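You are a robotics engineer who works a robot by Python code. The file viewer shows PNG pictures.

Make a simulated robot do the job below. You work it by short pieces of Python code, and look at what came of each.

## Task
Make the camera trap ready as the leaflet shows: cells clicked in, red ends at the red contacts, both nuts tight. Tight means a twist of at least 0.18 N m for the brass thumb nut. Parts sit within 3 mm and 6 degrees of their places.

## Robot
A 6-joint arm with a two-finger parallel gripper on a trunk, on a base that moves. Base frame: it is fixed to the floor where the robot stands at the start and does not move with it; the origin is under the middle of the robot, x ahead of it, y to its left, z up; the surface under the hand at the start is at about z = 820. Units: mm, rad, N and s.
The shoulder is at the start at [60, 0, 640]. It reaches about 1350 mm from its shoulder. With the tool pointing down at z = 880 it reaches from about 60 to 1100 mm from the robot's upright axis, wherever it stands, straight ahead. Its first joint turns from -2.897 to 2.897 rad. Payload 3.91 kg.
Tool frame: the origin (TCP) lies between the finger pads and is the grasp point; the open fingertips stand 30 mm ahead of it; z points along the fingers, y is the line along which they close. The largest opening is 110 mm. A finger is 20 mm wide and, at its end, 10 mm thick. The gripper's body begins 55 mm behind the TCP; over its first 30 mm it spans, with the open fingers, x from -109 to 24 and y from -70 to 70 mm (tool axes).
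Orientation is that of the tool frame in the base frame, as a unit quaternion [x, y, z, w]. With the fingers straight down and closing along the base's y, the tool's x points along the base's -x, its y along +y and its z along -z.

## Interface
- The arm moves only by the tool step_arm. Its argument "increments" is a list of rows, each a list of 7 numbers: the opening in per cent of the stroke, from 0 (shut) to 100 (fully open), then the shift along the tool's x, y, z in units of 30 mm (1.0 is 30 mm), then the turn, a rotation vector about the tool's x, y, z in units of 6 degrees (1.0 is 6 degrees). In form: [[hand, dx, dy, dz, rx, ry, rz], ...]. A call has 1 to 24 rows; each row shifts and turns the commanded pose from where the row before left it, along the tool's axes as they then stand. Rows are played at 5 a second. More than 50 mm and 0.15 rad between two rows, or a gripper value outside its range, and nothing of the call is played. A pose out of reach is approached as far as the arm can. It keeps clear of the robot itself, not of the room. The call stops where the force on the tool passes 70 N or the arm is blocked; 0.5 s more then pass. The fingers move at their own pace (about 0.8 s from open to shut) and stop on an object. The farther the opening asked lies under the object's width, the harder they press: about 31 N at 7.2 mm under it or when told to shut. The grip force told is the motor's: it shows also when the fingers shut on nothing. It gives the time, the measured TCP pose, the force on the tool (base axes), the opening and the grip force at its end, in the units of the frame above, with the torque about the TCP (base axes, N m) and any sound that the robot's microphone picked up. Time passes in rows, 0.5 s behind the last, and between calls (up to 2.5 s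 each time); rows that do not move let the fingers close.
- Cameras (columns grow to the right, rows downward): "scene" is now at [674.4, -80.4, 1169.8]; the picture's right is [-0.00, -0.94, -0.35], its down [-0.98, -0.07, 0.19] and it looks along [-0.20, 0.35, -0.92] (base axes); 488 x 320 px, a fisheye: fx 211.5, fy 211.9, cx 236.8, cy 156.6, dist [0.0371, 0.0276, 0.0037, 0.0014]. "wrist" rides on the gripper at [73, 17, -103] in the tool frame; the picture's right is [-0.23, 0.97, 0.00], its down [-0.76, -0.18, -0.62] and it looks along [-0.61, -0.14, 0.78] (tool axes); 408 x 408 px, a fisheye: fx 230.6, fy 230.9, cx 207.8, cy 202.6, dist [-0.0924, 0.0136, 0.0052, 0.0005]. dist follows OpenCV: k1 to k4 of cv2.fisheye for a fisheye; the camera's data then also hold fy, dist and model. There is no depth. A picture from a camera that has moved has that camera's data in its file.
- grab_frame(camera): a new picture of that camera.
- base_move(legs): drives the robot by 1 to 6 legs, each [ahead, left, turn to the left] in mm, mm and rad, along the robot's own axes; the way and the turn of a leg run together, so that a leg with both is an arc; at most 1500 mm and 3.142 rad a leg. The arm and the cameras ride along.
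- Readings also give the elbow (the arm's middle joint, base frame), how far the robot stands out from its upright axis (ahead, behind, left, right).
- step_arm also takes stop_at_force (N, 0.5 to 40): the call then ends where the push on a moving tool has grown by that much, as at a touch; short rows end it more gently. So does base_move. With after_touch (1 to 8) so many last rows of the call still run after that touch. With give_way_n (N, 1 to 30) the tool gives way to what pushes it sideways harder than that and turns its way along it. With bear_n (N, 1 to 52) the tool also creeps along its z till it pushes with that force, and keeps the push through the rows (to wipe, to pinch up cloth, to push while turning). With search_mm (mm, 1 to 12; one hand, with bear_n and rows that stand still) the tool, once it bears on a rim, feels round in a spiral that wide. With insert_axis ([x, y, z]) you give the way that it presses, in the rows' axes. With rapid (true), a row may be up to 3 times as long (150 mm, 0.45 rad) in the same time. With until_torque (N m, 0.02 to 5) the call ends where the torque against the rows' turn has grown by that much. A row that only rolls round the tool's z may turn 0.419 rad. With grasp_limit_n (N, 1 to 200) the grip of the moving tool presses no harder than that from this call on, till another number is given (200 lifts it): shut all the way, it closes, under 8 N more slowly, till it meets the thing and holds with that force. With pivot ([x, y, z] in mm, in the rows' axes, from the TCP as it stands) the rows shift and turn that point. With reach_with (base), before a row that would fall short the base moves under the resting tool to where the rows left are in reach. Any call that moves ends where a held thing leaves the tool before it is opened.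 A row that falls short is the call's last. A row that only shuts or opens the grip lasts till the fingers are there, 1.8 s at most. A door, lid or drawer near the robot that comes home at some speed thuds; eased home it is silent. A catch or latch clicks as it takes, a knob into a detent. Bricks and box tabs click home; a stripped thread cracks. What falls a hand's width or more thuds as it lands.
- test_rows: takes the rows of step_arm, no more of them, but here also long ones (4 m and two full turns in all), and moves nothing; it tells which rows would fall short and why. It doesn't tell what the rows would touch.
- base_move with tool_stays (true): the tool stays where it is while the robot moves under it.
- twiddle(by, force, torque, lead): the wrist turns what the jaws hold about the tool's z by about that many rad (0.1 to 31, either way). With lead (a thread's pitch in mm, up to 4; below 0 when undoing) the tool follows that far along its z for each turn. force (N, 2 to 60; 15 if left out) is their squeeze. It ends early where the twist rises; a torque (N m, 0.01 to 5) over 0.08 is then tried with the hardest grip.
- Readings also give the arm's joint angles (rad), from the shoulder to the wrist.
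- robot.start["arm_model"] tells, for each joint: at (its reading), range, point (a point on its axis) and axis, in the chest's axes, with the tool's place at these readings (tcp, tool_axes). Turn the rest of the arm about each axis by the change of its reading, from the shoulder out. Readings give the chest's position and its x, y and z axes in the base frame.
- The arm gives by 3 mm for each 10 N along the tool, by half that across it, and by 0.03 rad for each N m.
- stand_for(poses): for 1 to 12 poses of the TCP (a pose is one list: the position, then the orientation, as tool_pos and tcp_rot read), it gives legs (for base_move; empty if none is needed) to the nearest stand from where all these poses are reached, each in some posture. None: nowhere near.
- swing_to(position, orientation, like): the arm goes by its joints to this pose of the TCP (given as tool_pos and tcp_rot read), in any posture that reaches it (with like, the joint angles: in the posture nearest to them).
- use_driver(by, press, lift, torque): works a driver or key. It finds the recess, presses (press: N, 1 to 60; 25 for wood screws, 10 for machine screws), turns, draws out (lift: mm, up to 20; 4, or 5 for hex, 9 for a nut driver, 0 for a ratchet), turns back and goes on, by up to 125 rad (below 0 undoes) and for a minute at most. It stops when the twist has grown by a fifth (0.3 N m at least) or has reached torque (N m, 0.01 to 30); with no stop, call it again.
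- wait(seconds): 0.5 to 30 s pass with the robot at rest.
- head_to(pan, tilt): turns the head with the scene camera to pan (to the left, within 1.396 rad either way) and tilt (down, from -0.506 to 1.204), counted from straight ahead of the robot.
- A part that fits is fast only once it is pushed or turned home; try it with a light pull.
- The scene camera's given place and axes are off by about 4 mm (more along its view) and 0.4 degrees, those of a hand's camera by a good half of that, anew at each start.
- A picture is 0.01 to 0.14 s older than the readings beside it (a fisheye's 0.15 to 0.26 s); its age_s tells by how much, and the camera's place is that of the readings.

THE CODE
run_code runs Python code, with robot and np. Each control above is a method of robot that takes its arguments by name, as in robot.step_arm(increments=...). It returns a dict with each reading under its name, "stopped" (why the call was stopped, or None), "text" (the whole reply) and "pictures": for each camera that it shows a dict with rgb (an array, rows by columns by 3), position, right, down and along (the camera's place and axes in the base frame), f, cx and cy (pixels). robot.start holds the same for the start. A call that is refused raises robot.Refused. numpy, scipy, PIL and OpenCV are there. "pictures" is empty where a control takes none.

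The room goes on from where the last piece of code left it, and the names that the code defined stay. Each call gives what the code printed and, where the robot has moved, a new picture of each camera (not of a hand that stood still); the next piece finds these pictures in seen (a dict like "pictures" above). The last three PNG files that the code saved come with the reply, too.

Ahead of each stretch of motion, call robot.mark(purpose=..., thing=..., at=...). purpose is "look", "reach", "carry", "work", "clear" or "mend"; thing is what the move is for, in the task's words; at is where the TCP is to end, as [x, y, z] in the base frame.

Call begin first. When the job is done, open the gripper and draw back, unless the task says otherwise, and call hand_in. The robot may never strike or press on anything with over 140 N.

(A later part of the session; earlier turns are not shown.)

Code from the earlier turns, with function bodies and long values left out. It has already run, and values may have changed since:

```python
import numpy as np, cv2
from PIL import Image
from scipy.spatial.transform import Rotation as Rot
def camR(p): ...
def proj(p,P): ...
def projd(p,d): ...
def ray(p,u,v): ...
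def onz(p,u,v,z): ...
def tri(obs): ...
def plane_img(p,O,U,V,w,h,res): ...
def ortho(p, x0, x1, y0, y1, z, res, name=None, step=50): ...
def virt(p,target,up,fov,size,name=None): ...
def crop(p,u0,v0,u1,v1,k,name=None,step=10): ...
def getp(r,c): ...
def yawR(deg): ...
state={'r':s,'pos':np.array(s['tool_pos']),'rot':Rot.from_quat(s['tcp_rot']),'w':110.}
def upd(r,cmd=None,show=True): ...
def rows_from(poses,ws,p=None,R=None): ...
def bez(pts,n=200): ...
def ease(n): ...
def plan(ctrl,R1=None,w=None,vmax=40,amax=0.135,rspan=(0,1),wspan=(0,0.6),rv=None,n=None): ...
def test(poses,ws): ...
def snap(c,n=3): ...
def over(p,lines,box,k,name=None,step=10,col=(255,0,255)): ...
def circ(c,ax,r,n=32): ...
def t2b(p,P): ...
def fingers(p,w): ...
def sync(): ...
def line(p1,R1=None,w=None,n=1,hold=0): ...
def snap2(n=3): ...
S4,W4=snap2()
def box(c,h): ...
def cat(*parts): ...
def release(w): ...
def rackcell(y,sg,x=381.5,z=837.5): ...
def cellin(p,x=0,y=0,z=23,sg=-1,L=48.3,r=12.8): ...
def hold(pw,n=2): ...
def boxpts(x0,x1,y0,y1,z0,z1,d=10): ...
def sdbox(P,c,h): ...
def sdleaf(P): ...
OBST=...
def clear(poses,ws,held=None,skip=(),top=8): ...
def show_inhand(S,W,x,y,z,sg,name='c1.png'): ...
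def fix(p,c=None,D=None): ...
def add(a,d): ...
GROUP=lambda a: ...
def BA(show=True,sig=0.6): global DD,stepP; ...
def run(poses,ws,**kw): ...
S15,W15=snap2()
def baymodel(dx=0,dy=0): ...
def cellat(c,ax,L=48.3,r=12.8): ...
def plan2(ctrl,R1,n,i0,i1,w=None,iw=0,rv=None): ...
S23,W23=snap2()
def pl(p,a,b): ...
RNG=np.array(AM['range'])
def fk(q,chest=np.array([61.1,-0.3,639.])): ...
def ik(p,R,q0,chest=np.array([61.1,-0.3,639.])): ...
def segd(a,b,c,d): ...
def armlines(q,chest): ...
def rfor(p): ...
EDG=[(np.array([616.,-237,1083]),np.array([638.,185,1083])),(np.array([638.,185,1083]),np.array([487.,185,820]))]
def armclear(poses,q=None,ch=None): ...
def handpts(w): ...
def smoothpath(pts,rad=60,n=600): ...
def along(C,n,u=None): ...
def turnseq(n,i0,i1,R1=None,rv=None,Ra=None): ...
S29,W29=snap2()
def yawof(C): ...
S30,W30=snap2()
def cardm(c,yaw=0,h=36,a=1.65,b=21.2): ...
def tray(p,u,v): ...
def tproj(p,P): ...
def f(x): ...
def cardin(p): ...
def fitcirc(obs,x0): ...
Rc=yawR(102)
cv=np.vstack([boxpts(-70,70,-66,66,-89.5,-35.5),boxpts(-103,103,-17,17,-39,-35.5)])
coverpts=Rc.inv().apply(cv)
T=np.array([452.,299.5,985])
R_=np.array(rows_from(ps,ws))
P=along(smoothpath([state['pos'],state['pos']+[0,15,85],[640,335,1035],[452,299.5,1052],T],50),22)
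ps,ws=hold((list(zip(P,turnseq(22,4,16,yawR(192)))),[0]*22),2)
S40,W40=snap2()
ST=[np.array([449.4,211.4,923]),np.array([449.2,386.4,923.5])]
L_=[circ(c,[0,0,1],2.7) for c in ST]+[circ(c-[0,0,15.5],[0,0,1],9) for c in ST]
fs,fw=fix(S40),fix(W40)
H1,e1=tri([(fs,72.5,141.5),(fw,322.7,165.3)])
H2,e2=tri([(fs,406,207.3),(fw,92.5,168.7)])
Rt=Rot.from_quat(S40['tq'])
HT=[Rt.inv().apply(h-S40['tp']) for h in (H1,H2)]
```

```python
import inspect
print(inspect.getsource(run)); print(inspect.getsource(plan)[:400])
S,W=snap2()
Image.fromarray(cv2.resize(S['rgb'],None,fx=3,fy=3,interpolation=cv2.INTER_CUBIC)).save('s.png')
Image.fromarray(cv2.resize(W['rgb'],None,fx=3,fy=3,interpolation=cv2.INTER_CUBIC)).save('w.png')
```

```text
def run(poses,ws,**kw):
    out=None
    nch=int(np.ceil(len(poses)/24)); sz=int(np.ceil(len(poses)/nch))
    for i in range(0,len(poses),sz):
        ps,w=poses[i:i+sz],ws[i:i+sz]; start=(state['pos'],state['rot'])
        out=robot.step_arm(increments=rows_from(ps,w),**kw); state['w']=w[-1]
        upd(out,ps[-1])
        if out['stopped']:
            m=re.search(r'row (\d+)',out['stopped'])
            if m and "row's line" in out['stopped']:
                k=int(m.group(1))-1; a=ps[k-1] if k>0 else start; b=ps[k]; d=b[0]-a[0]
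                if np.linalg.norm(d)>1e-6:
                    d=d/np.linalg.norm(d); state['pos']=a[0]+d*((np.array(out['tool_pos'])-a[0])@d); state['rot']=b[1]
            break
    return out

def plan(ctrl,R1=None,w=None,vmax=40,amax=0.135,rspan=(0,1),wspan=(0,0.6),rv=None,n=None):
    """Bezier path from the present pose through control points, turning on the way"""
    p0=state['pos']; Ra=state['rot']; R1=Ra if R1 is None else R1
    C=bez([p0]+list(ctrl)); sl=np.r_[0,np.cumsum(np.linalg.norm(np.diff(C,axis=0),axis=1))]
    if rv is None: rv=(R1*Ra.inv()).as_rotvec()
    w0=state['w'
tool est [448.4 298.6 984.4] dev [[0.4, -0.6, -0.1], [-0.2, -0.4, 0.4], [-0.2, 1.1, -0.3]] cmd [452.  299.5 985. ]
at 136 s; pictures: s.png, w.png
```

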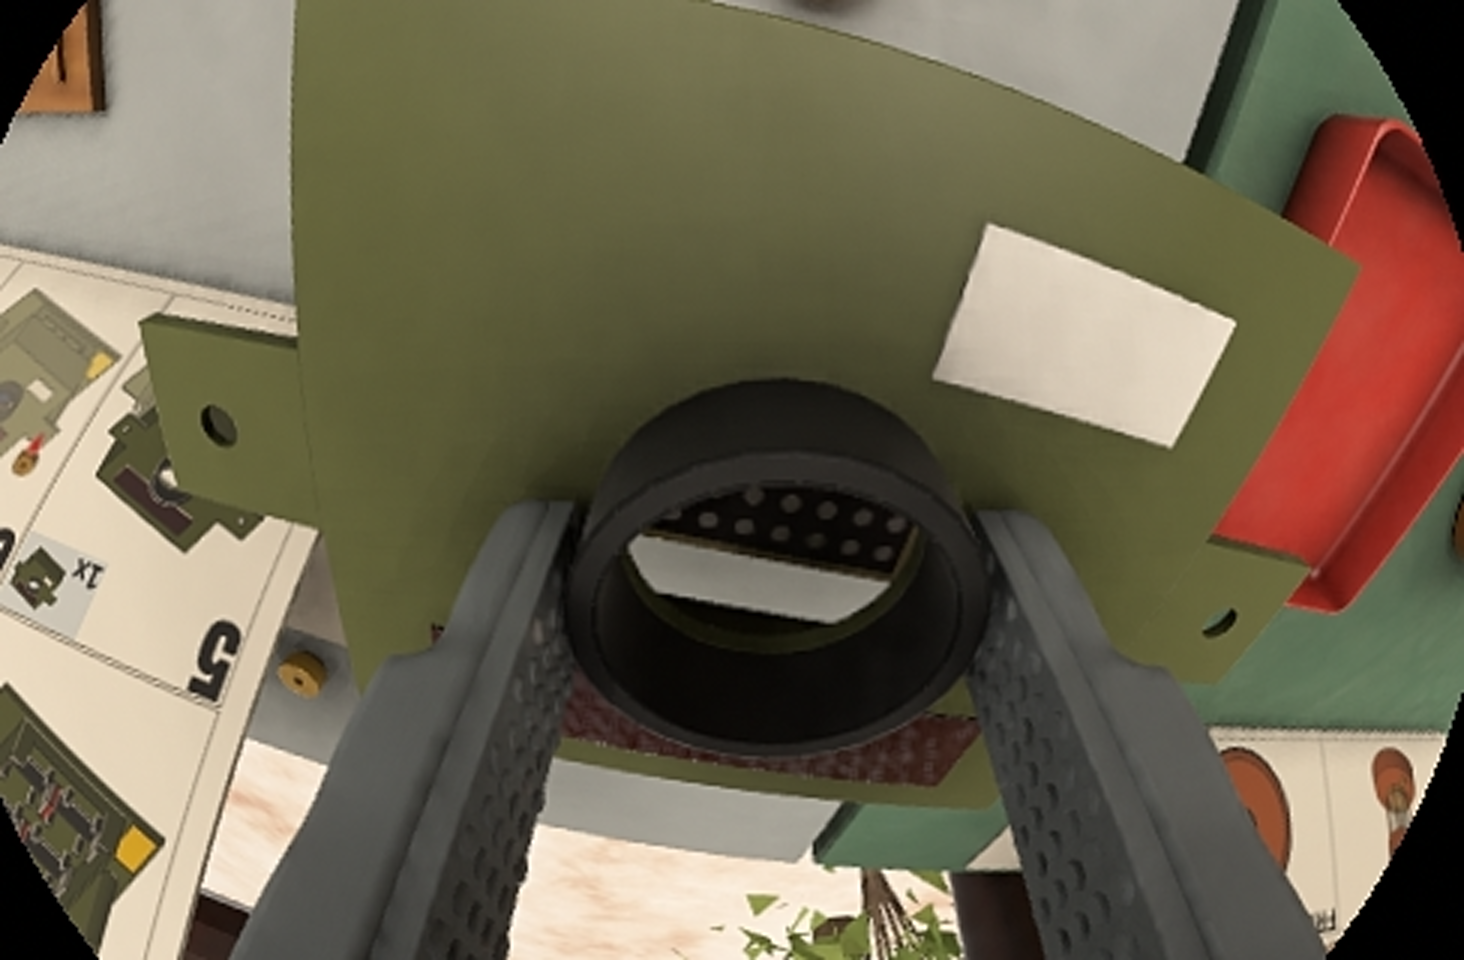

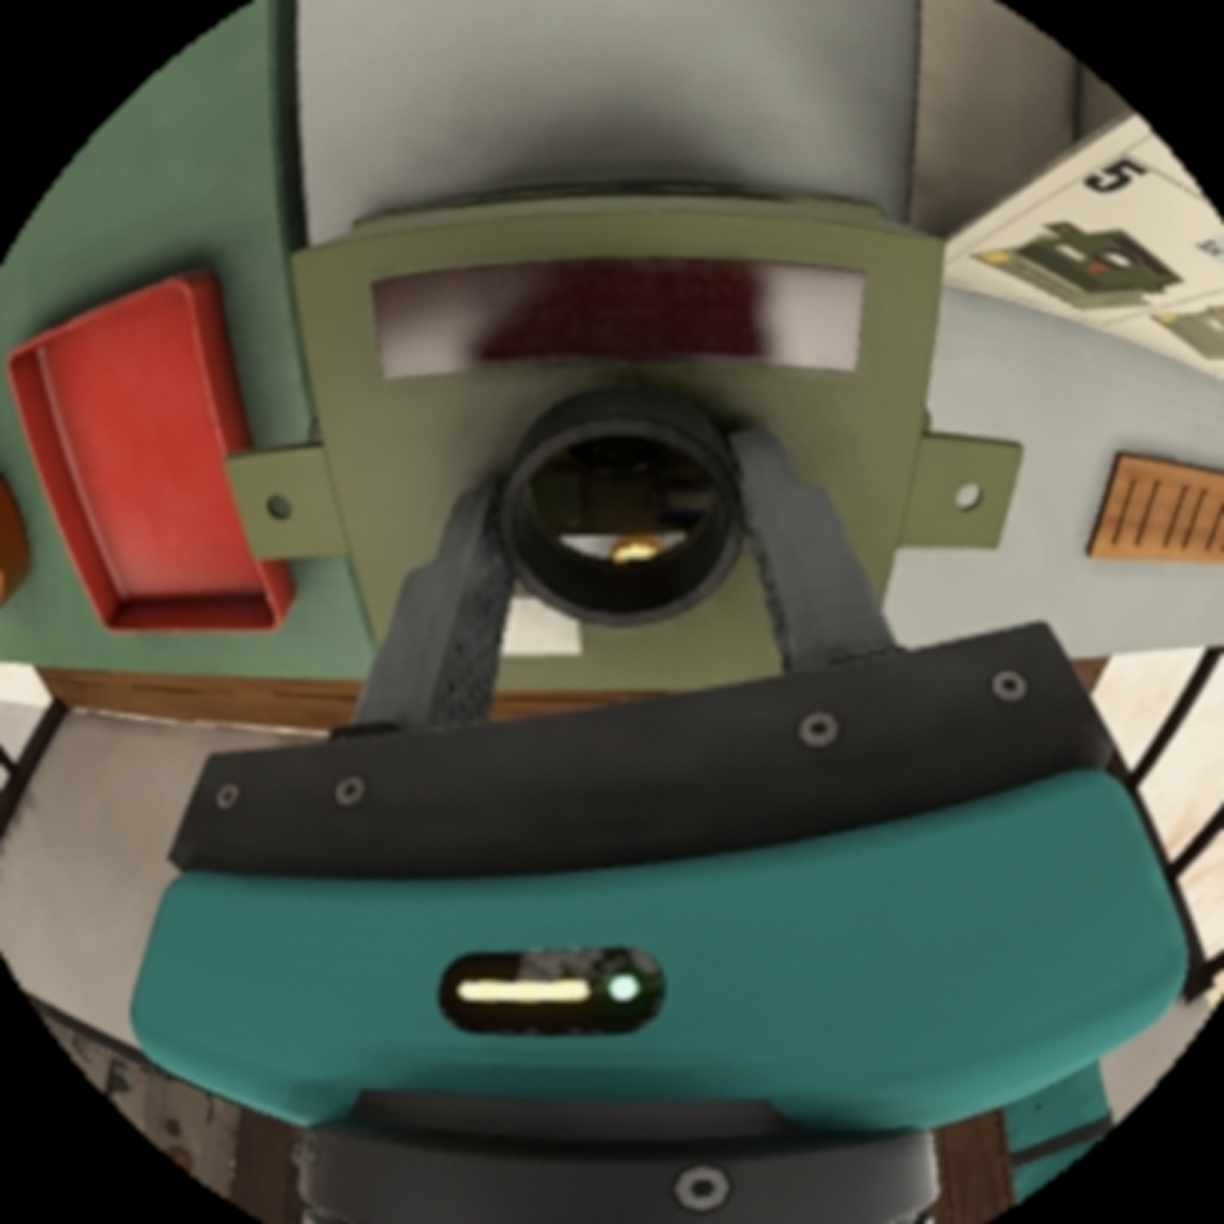

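```python
robot.mark(purpose="carry",thing="cover",at=[450,299.5,946])
Rc=yawR(192.1)
pts=[(453.0,300.2,977),(453.0,300.2,970),(453.0,300.2,965),(453.0,300.2,962),(453.0,300.2,959),(453.0,300.2,955),(453.0,300.2,951),(453.0,300.2,948),(453.0,300.2,945),(453.0,300.2,943),(453,300.2,941)]
ps=[(np.array(p,float),Rc) for p in pts]
r=run(ps,[0]*len(ps),stop_at_force=6)
S,W=snap2()
Image.fromarray(cv2.resize(S['rgb'],None,fx=3,fy=3,interpolation=cv2.INTER_CUBIC)).save('s.png')
Image.fromarray(cv2.resize(W['rgb'],None,fx=3,fy=3,interpolation=cv2.INTER_CUBIC)).save('w.png')
```

```text
t 137.8 pos [450.6, 298.8, 961.8] ypr [-1.6794e+02  1.3000e-01 -1.0000e-01] F [-1.0, 1.0, -4.6] T [0.09, 0.02, -0.04] w 51.6 g 30.9 stop: stopped in row 7: the force on the tool changed by as much as was asked; the commanded pose now lies on the row's line, as far along as the tool got
   > joints allow a turn about the tool's z of: [5.585, -0.175]
   > stopped in row 7: the force on the tool changed by as much as was asked; the commanded pose now lies on the row's line, as far along as the tool got
tool est [450.5 298.2 960.9] dev [[0.2, -0.6, -0.9], [-0.2, -0.5, 0.9], [0.0, 1.0, -0.0]] cmd [453.  300.2 961.8]
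at 138 s; pictures: scene, wrist, s.png, w.png
```

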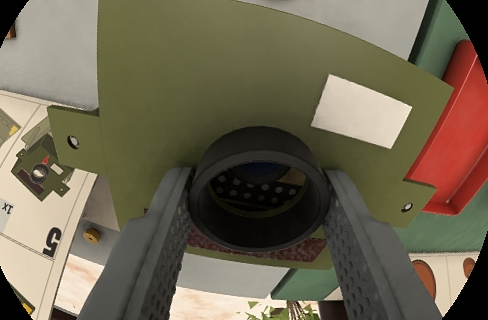

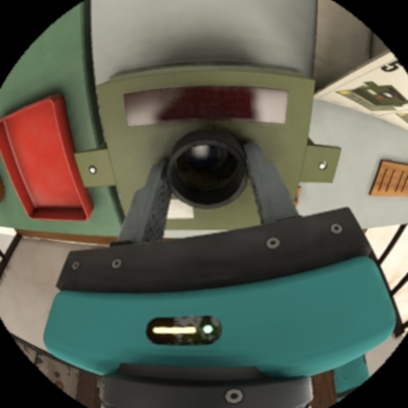

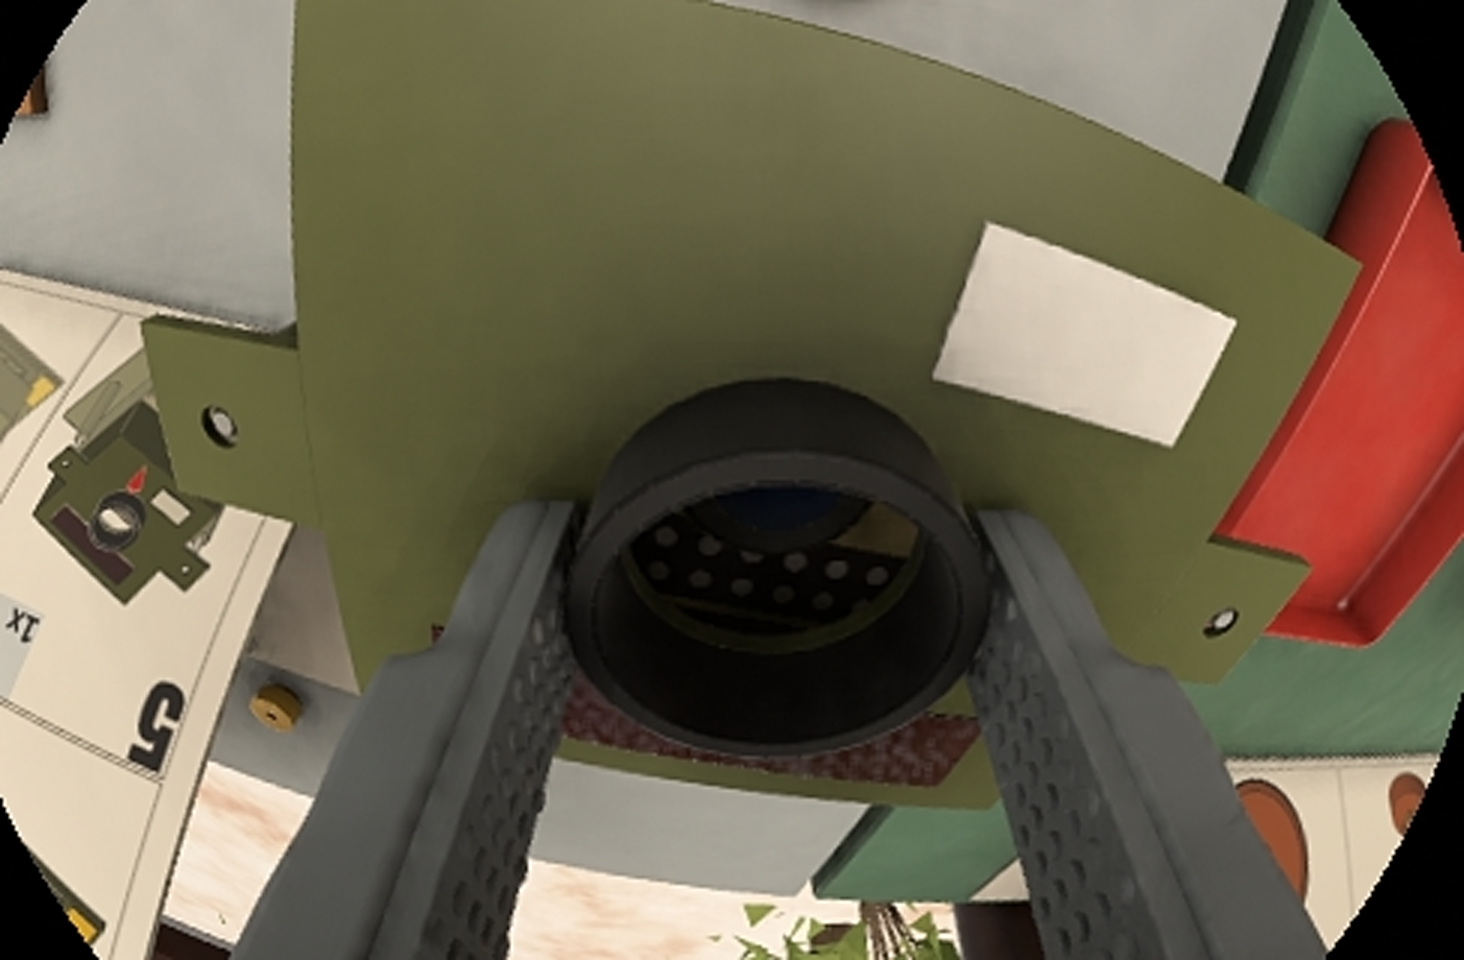

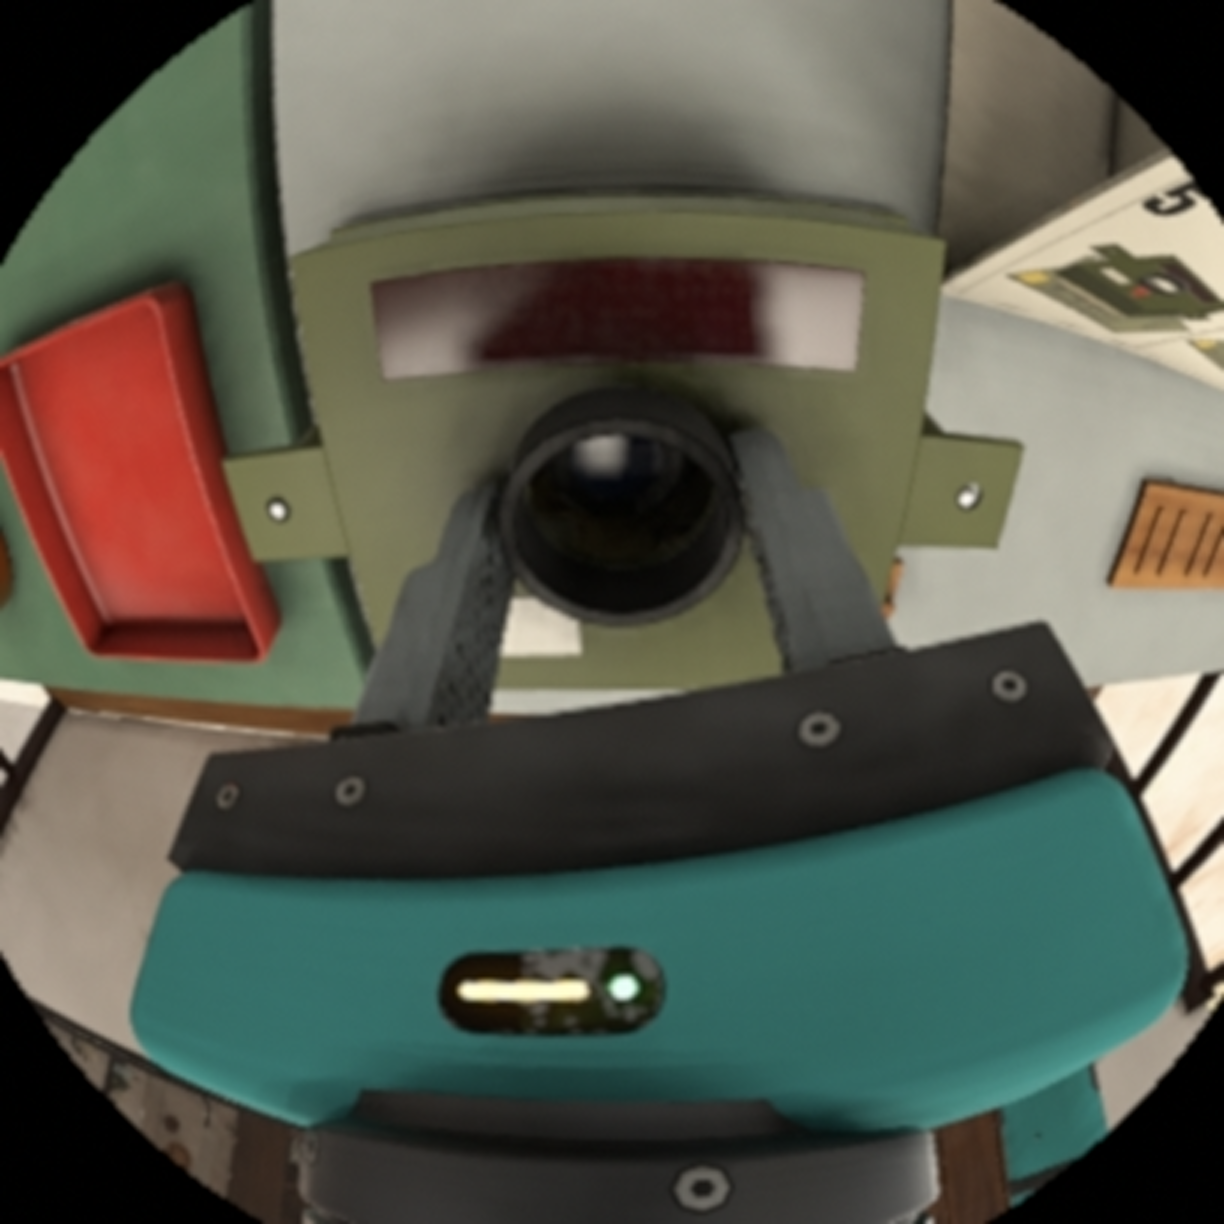

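```python
S,W=snap2(6)
a=crop(S,58,128,88,158,16,step=5); b=crop(S,392,192,422,222,16,step=5); c=crop(W,308,150,338,180,16,step=5); d=crop(W,78,155,108,185,16,step=5)
Image.fromarray(np.vstack([np.hstack([a,b]),np.hstack([c,d])])).save('z.png')
print(state['r']['text'])
```

```text
tool est [450.5 298.2 960.9] dev [[0.2, -0.6, -0.9], [-0.2, -0.5, 0.9], [0.0, 1.0, -0.0]] cmd [453.  300.2 961.8]
t: 137.8
tool_pos: [450.6, 298.8, 961.8]
tcp_rot: [0.994, 0.105, 0.001, -0.001]
wrist_force: [-1.0, 1.0, -4.6]
wrist_torque: [0.09, 0.02, -0.04]
gripper_width: 51.6
grip_force: 30.9
joint angles: [-0.654, -0.173, 0.0, 1.946, 0.0, 1.365, -2.698]
elbow: [15.3, -32.8, 1232.6]
joints allow a turn about the tool's z of: [5.585, -0.175]
robot x, y, heading: [2.0, 0.6, -0.001]
stands out: [552.0, 305.0, 362.0, 305.0]
chest position: [61.6, -0.1, 638.0]
chest axes: [[1.0, 0.0, -0.002], [0.0, 1.0, -0.0009], [0.002, 0.0009, 1.0]]
head pan, tilt: [0.051, 0.543]
stopped in row 7: the force on the tool changed by as much as was asked; the commanded pose now lies on the row's line, as far along as the tool got
at 138 s; pictures: z.png
```

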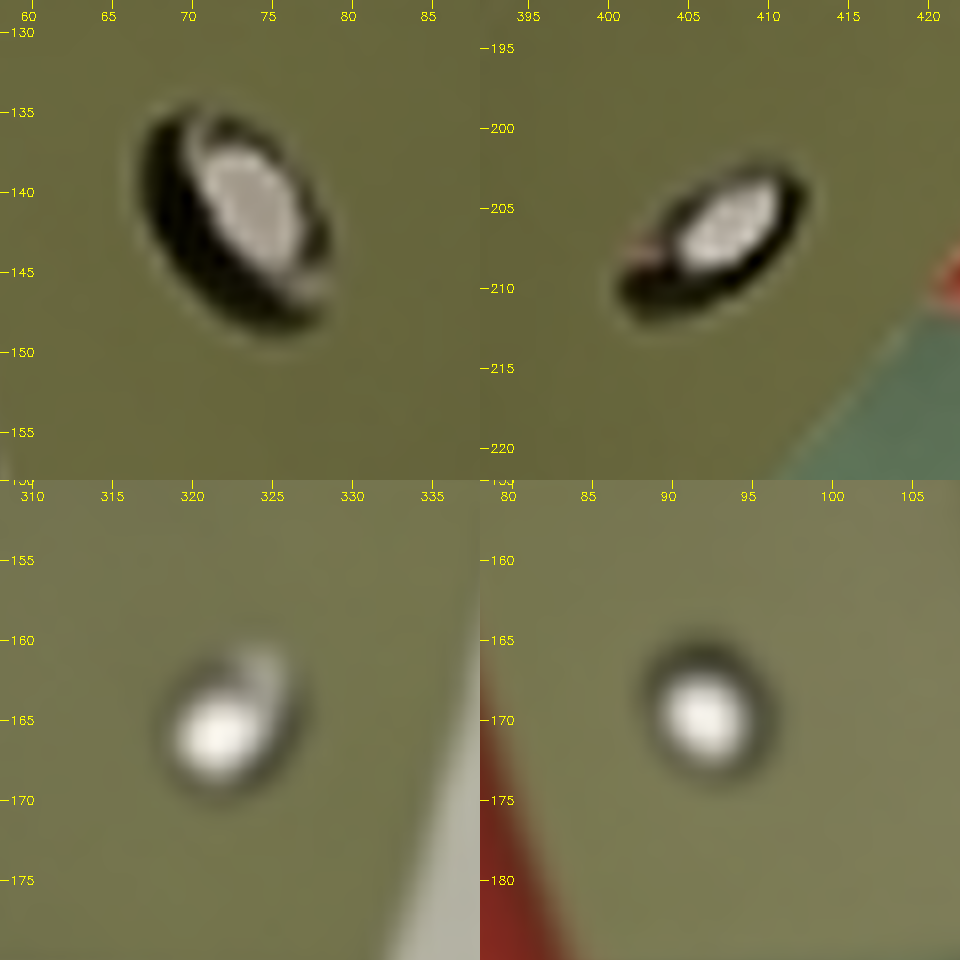

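```python
Sf,Wf=fix(S),fix(W)
for nm,(s,w) in dict(st1=((73.7,140.7),(321.7,166.0)),h1=((72.7,141.8),(322.6,165.3)),st2=((407.5,205.9),(92.1,169.8)),h2=((406.5,207.0),(92.3,169.4))).items():
    X,e=tri([(Sf,*s),(Wf,*w)]); print(nm,X.round(1),e)
```

```text
st1 [449.4 210.8 926.6] [array([-0.6, -0. ]), array([-0.3, -0.2])]
h1 [450.1 210.1 926.7] [array([-0.6, -0. ]), array([-0.3, -0.2])]
st2 [448.9 386.9 926.2] [array([0.5, 0.1]), array([ 0.2, -0.2])]
h2 [449.5 386.3 926.6] [array([0.6, 0.1]), array([ 0.3, -0.3])]
at 138 s; pictures: none, as the robot has not moved
```

```python
pts=[(452.3,300.9,961),(452.3,300.9,958),(452.3,300.9,954),(452.3,300.9,950),(452.3,300.9,947),(452.3,300.9,944.5),(452.3,300.9,942),(452.3,300.9,940)]
ps=[(np.array(p,float),Rc) for p in pts]
r=run(ps,[0]*len(ps),stop_at_force=10)
S,W=snap2()
Image.fromarray(cv2.resize(S['rgb'],None,fx=3,fy=3,interpolation=cv2.INTER_CUBIC)).save('s.png')
Image.fromarray(cv2.resize(W['rgb'],None,fx=3,fy=3,interpolation=cv2.INTER_CUBIC)).save('w.png')
```

```text
t 140.1 pos [449.0, 299.3, 948.0] ypr [-1.6794e+02  2.3000e-01  2.0000e-02] F [0.0, 0.3, -1.9] T [0.22, -0.03, 0.08] w 51.6 g 30.8 stop: stopped in row 8: the force on the tool changed by as much as was asked; the commanded pose now lies on the row's line, as far along as the tool got
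   > joints allow a turn about the tool's z of: [5.585, -0.175]
   > stopped in row 8: the force on the tool changed by as much as was asked; the commanded pose now lies on the row's line, as far along as the tool got
tool est [449.7 298.6 946.5] dev [[-0.5, -0.8, -1.5], [0.2, -0.5, 0.7], [0.4, 1.4, 0.7]] cmd [452.3 300.9 948. ]
at 140 s; pictures: scene, wrist, s.png, w.png
```

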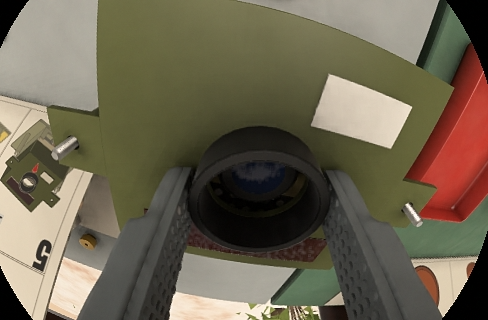

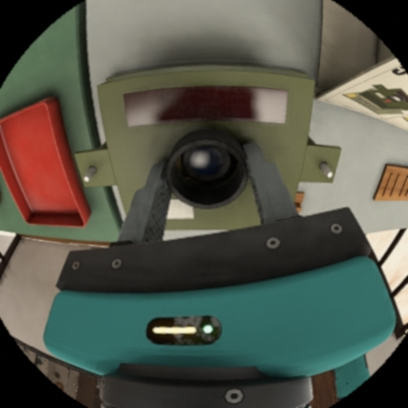

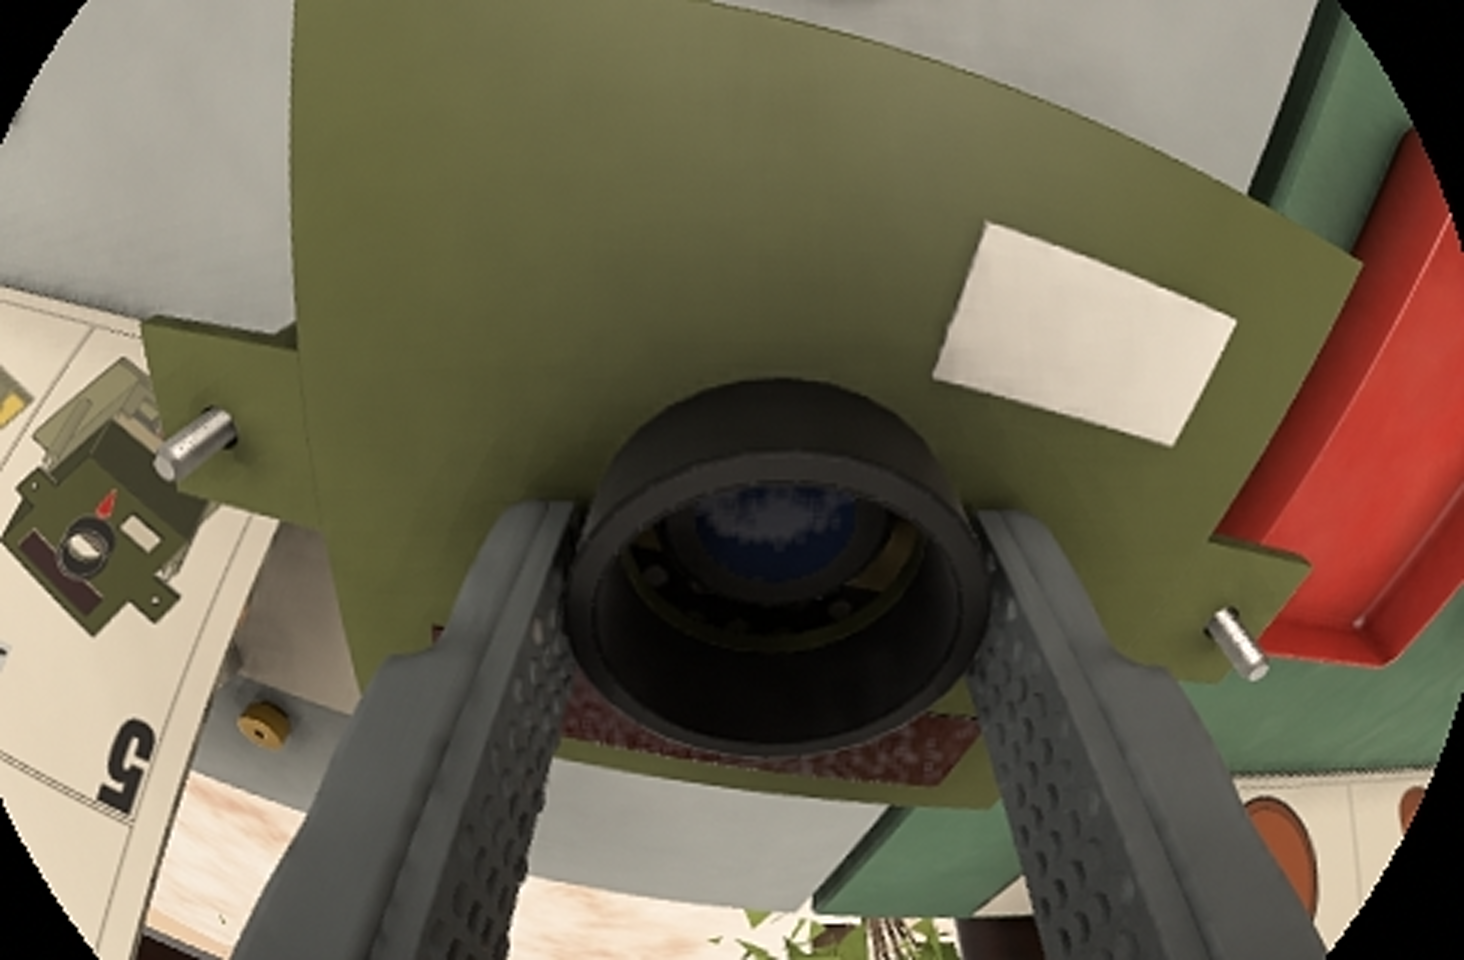

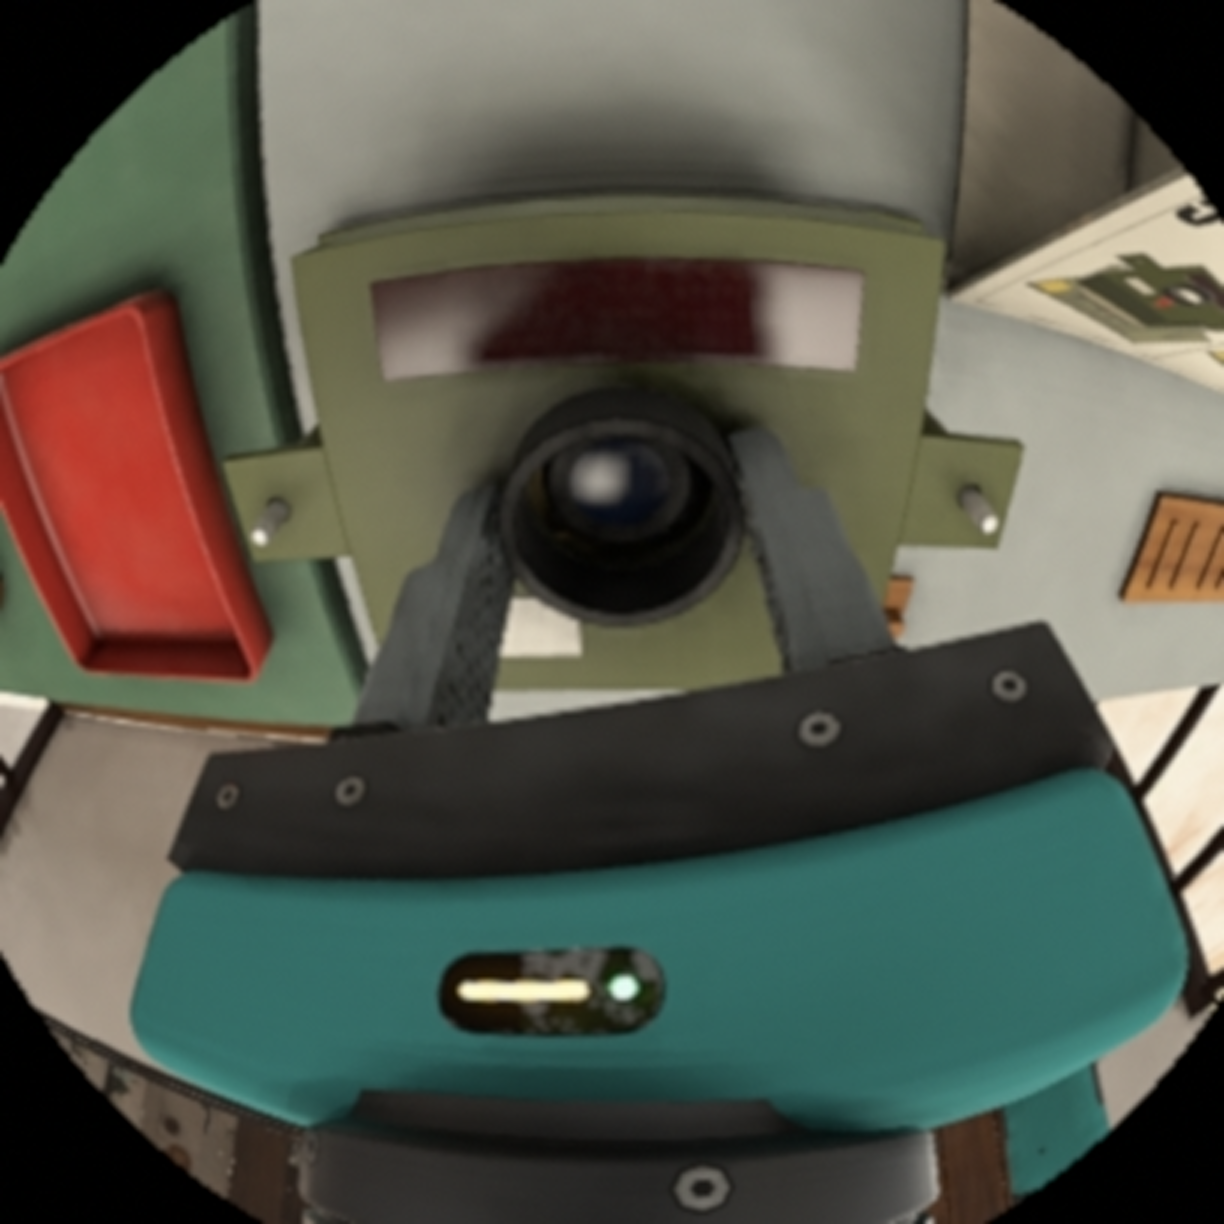

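```python
S,W=snap2(6); Sc,Wc=S,W
a=crop(S,45,128,85,168,12,step=5); b=crop(S,392,192,432,232,12,step=5); c=crop(W,305,148,345,188,12,step=5); d=crop(W,70,152,110,192,12,step=5)
e=crop(S,68,222,108,262,12,step=5)
Image.fromarray(np.vstack([np.hstack([a,b,e]),np.hstack([c,d,e*0])])).save('z.png')
```

```text
tool est [449.7 298.6 946.5] dev [[-0.5, -0.8, -1.5], [0.2, -0.5, 0.7], [0.4, 1.4, 0.7]] cmd [452.3 300.9 948. ]
at 140 s; pictures: z.png
```

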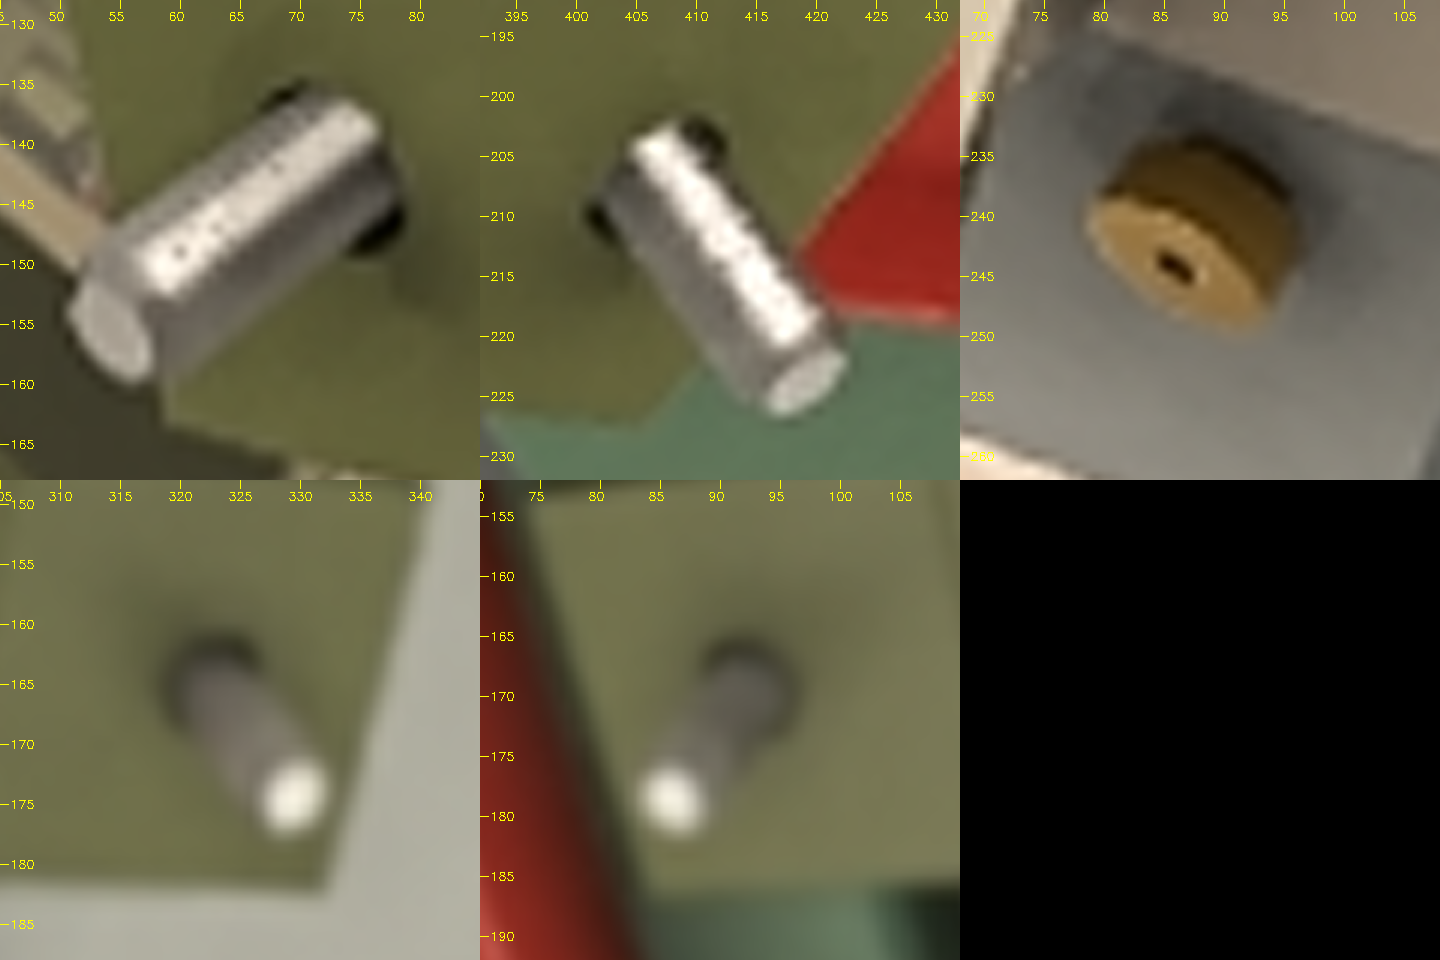

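```python
Sf,Wf=fix(S),fix(W)
for nm,(s,w) in dict(st1=((54.3,155.5),(329.5,174.4)),h1=((72.7,141.9),(322.6,165.3)),st2=((419.2,223.8),(86.0,178.6)),h2=((406.5,207.0),(92.3,169.4))).items():
    X,e=tri([(Sf,*s),(Wf,*w)]); print(nm,X.round(1),e)
print(onz(Sf,86,244.3,834).round(1), onz(Sf,86,244.3,832).round(1))
print(EDG); print(RNG)
```

```text
st1 [449.3 210.3 925.1] [array([-0.8, -0. ]), array([-0.4, -0.3])]
h1 [449.4 210.5 912.4] [array([-0.6, -0. ]), array([-0.3, -0.2])]
st2 [448.3 386.4 925.2] [array([0.4, 0.1]), array([ 0.2, -0.2])]
h2 [448.6 386.5 912.2] [array([0.6, 0.1]), array([ 0.3, -0.3])]
[703.2  93.9 834. ] [707.3  91.4 832. ]
[(array([ 616., -237., 1083.]), array([ 638.,  185., 1083.])), (array([ 638.,  185., 1083.]), array([487., 185., 820.]))]
[[-2.86234  2.86234]
 [-1.46608  2.05949]
 [ 0.       0.     ]
 [ 0.03491  2.56563]
 [-2.86234  2.86234]
 [-2.00713  2.00713]
 [-3.00197  3.00197]]
at 140 s; pictures: none, as the robot has not moved
```

```python
def sdbox(P,lo,hi):
    lo=np.array(lo,float);hi=np.array(hi,float); d=np.maximum(lo-P,P-hi)
    return np.linalg.norm(np.maximum(d,0),axis=1)+np.minimum(d.max(1),0)
def sdcyl(P,c,r,z0,z1):
    d=np.stack([np.linalg.norm(P[:,:2]-np.array(c),axis=1)-r,np.maximum(z0-P[:,2],P[:,2]-z1)],1)
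    return np.linalg.norm(np.maximum(d,0),axis=1)+np.minimum(d.max(1),0)
# cover corners
for nm,(s,w) in {}.items(): pass
for uv in [(453.5,88)]: print(onz(Sf,*uv,912).round(1))
for uv in [(98,85.5),(314.5,80.5),(340.5,147.5),(332.2,182.3),(75,153),(84,187)]: print(onz(Wf,*uv,912).round(1))
for k in ['wall-','wall+','board']: OBST.pop(k,None)
OBST['cover']=lambda P: sdbox(P,(382,228,820),(516,369,912))
OBST['tabs']=lambda P: sdbox(P,(430,194,907),(468,403,912))
OBST['hood']=lambda P: sdcyl(P,(449.2,298.5),26,900,931)
OBST['stud1']=lambda P: sdcyl(P,(449.3,210.5),3,820,925.5)
OBST['stud2']=lambda P: sdcyl(P,(448.6,386.5),3,820,925.5)
sv=dict(state)
p_rel=line(state['pos'],w=64)
state['w']=64
p1=plan([(452.3,300.9,1000),(420,298,1005),(346,293.5,1005),(346,293.5,960),(346,293.5,900)],yawR(180),w=44,vmax=30,wspan=(0.4,0.6),rspan=(0.15,0.8))
print(np.array([p for p,R in p1[0]]).round())
clear(*p1)
state['pos'],state['rot']=p1[0][-1]; state['w']=44
clear(*line((343,292.7,853),n=3))
state.update(sv)
test(*p1)
```

```text
[385.2 368.5 912. ]
[512.3 367.9 912. ]
[513.1 227.9 912. ]
[465.7 196.8 912. ]
[433.8 195.8 912. ]
[464.2 399.5 912. ]
[432.1 401.1 912. ]
[[452. 301. 958.]
 [445. 300. 977.]
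 [423. 299. 993.]
 [394. 297. 993.]
 [368. 295. 981.]
 [352. 294. 958.]
 [347. 294. 930.]
 [346. 294. 910.]
 [346. 294. 900.]]
clearance: fing/hood 4@0, fing/cover 9@0, fing/tabs 9@0, fing/stud2 36@0, fing/stud1 41@0, body/cover 44@8, wcam/hood 49@8, fing/table 50@8
clearance: wcam/hood 2@2, fing/table 3@2, body/cover 13@2, wcam/cover 21@2, wcam/tabs 21@2, fing/cover 26@0, wcam/stud1 32@2, body/hood 53@1
every row is in reach
at 140 s; pictures: scene, wrist
```

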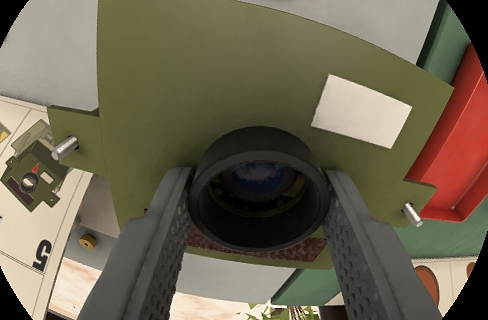

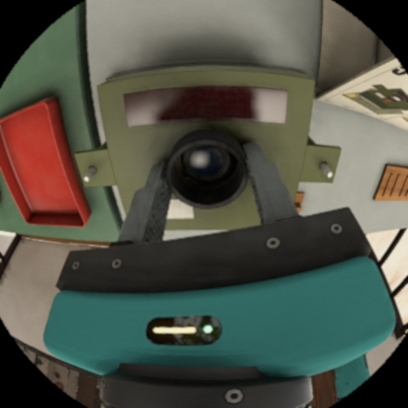

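```python
robot.mark(purpose="clear",thing="cover",at=[449,299,975])
release(66)
robot.mark(purpose="reach",thing="brass thumb nut (first)",at=[343,293,853])
p1=plan([(452.3,300.9,1000),(420,298,1005),(346,293.5,1005),(346,293.5,960),(346,293.5,893)],yawR(176),w=44,vmax=30,wspan=(0.4,0.6),rspan=(0.15,0.8))
r=run(*hold(p1,2))
S,W=snap2()
Image.fromarray(cv2.resize(S['rgb'],None,fx=3,fy=3,interpolation=cv2.INTER_CUBIC)).save('s.png')
Image.fromarray(cv2.resize(W['rgb'],None,fx=3,fy=3,interpolation=cv2.INTER_CUBIC)).save('w.png')
```

```text
t 140.7 pos [448.2, 298.6, 946.5] ypr [-1.6794e+02  2.3000e-01  2.0000e-02] F [-0.7, 0.6, 0.5] T [0.02, 0.0, -0.02] w 65.7 g 0.0 stop: None
   > mean force: [-0.08, -0.1, -0.31]
   > joints allow a turn about the tool's z of: [5.585, -0.175]
t 143.4 pos [343.0, 290.1, 889.8] ypr [1.7633e+02 1.0000e-02 2.3000e-01] F [0.9, -0.1, -0.2] T [-0.02, 0.01, -0.02] w 43.7 g 0.1 stop: None
   > mean force: [0.21, 0.14, -0.31]
   > joints allow a turn about the tool's z of: [5.236, -0.698]
tool est [343.4 289.4 888.6] dev [[-0.4, -0.7, -1.2], [-0.3, -0.2, 0.4], [0.8, 0.9, 0.7]] cmd [346.  293.5 893. ]
at 143 s; pictures: scene, wrist, s.png, w.png
```

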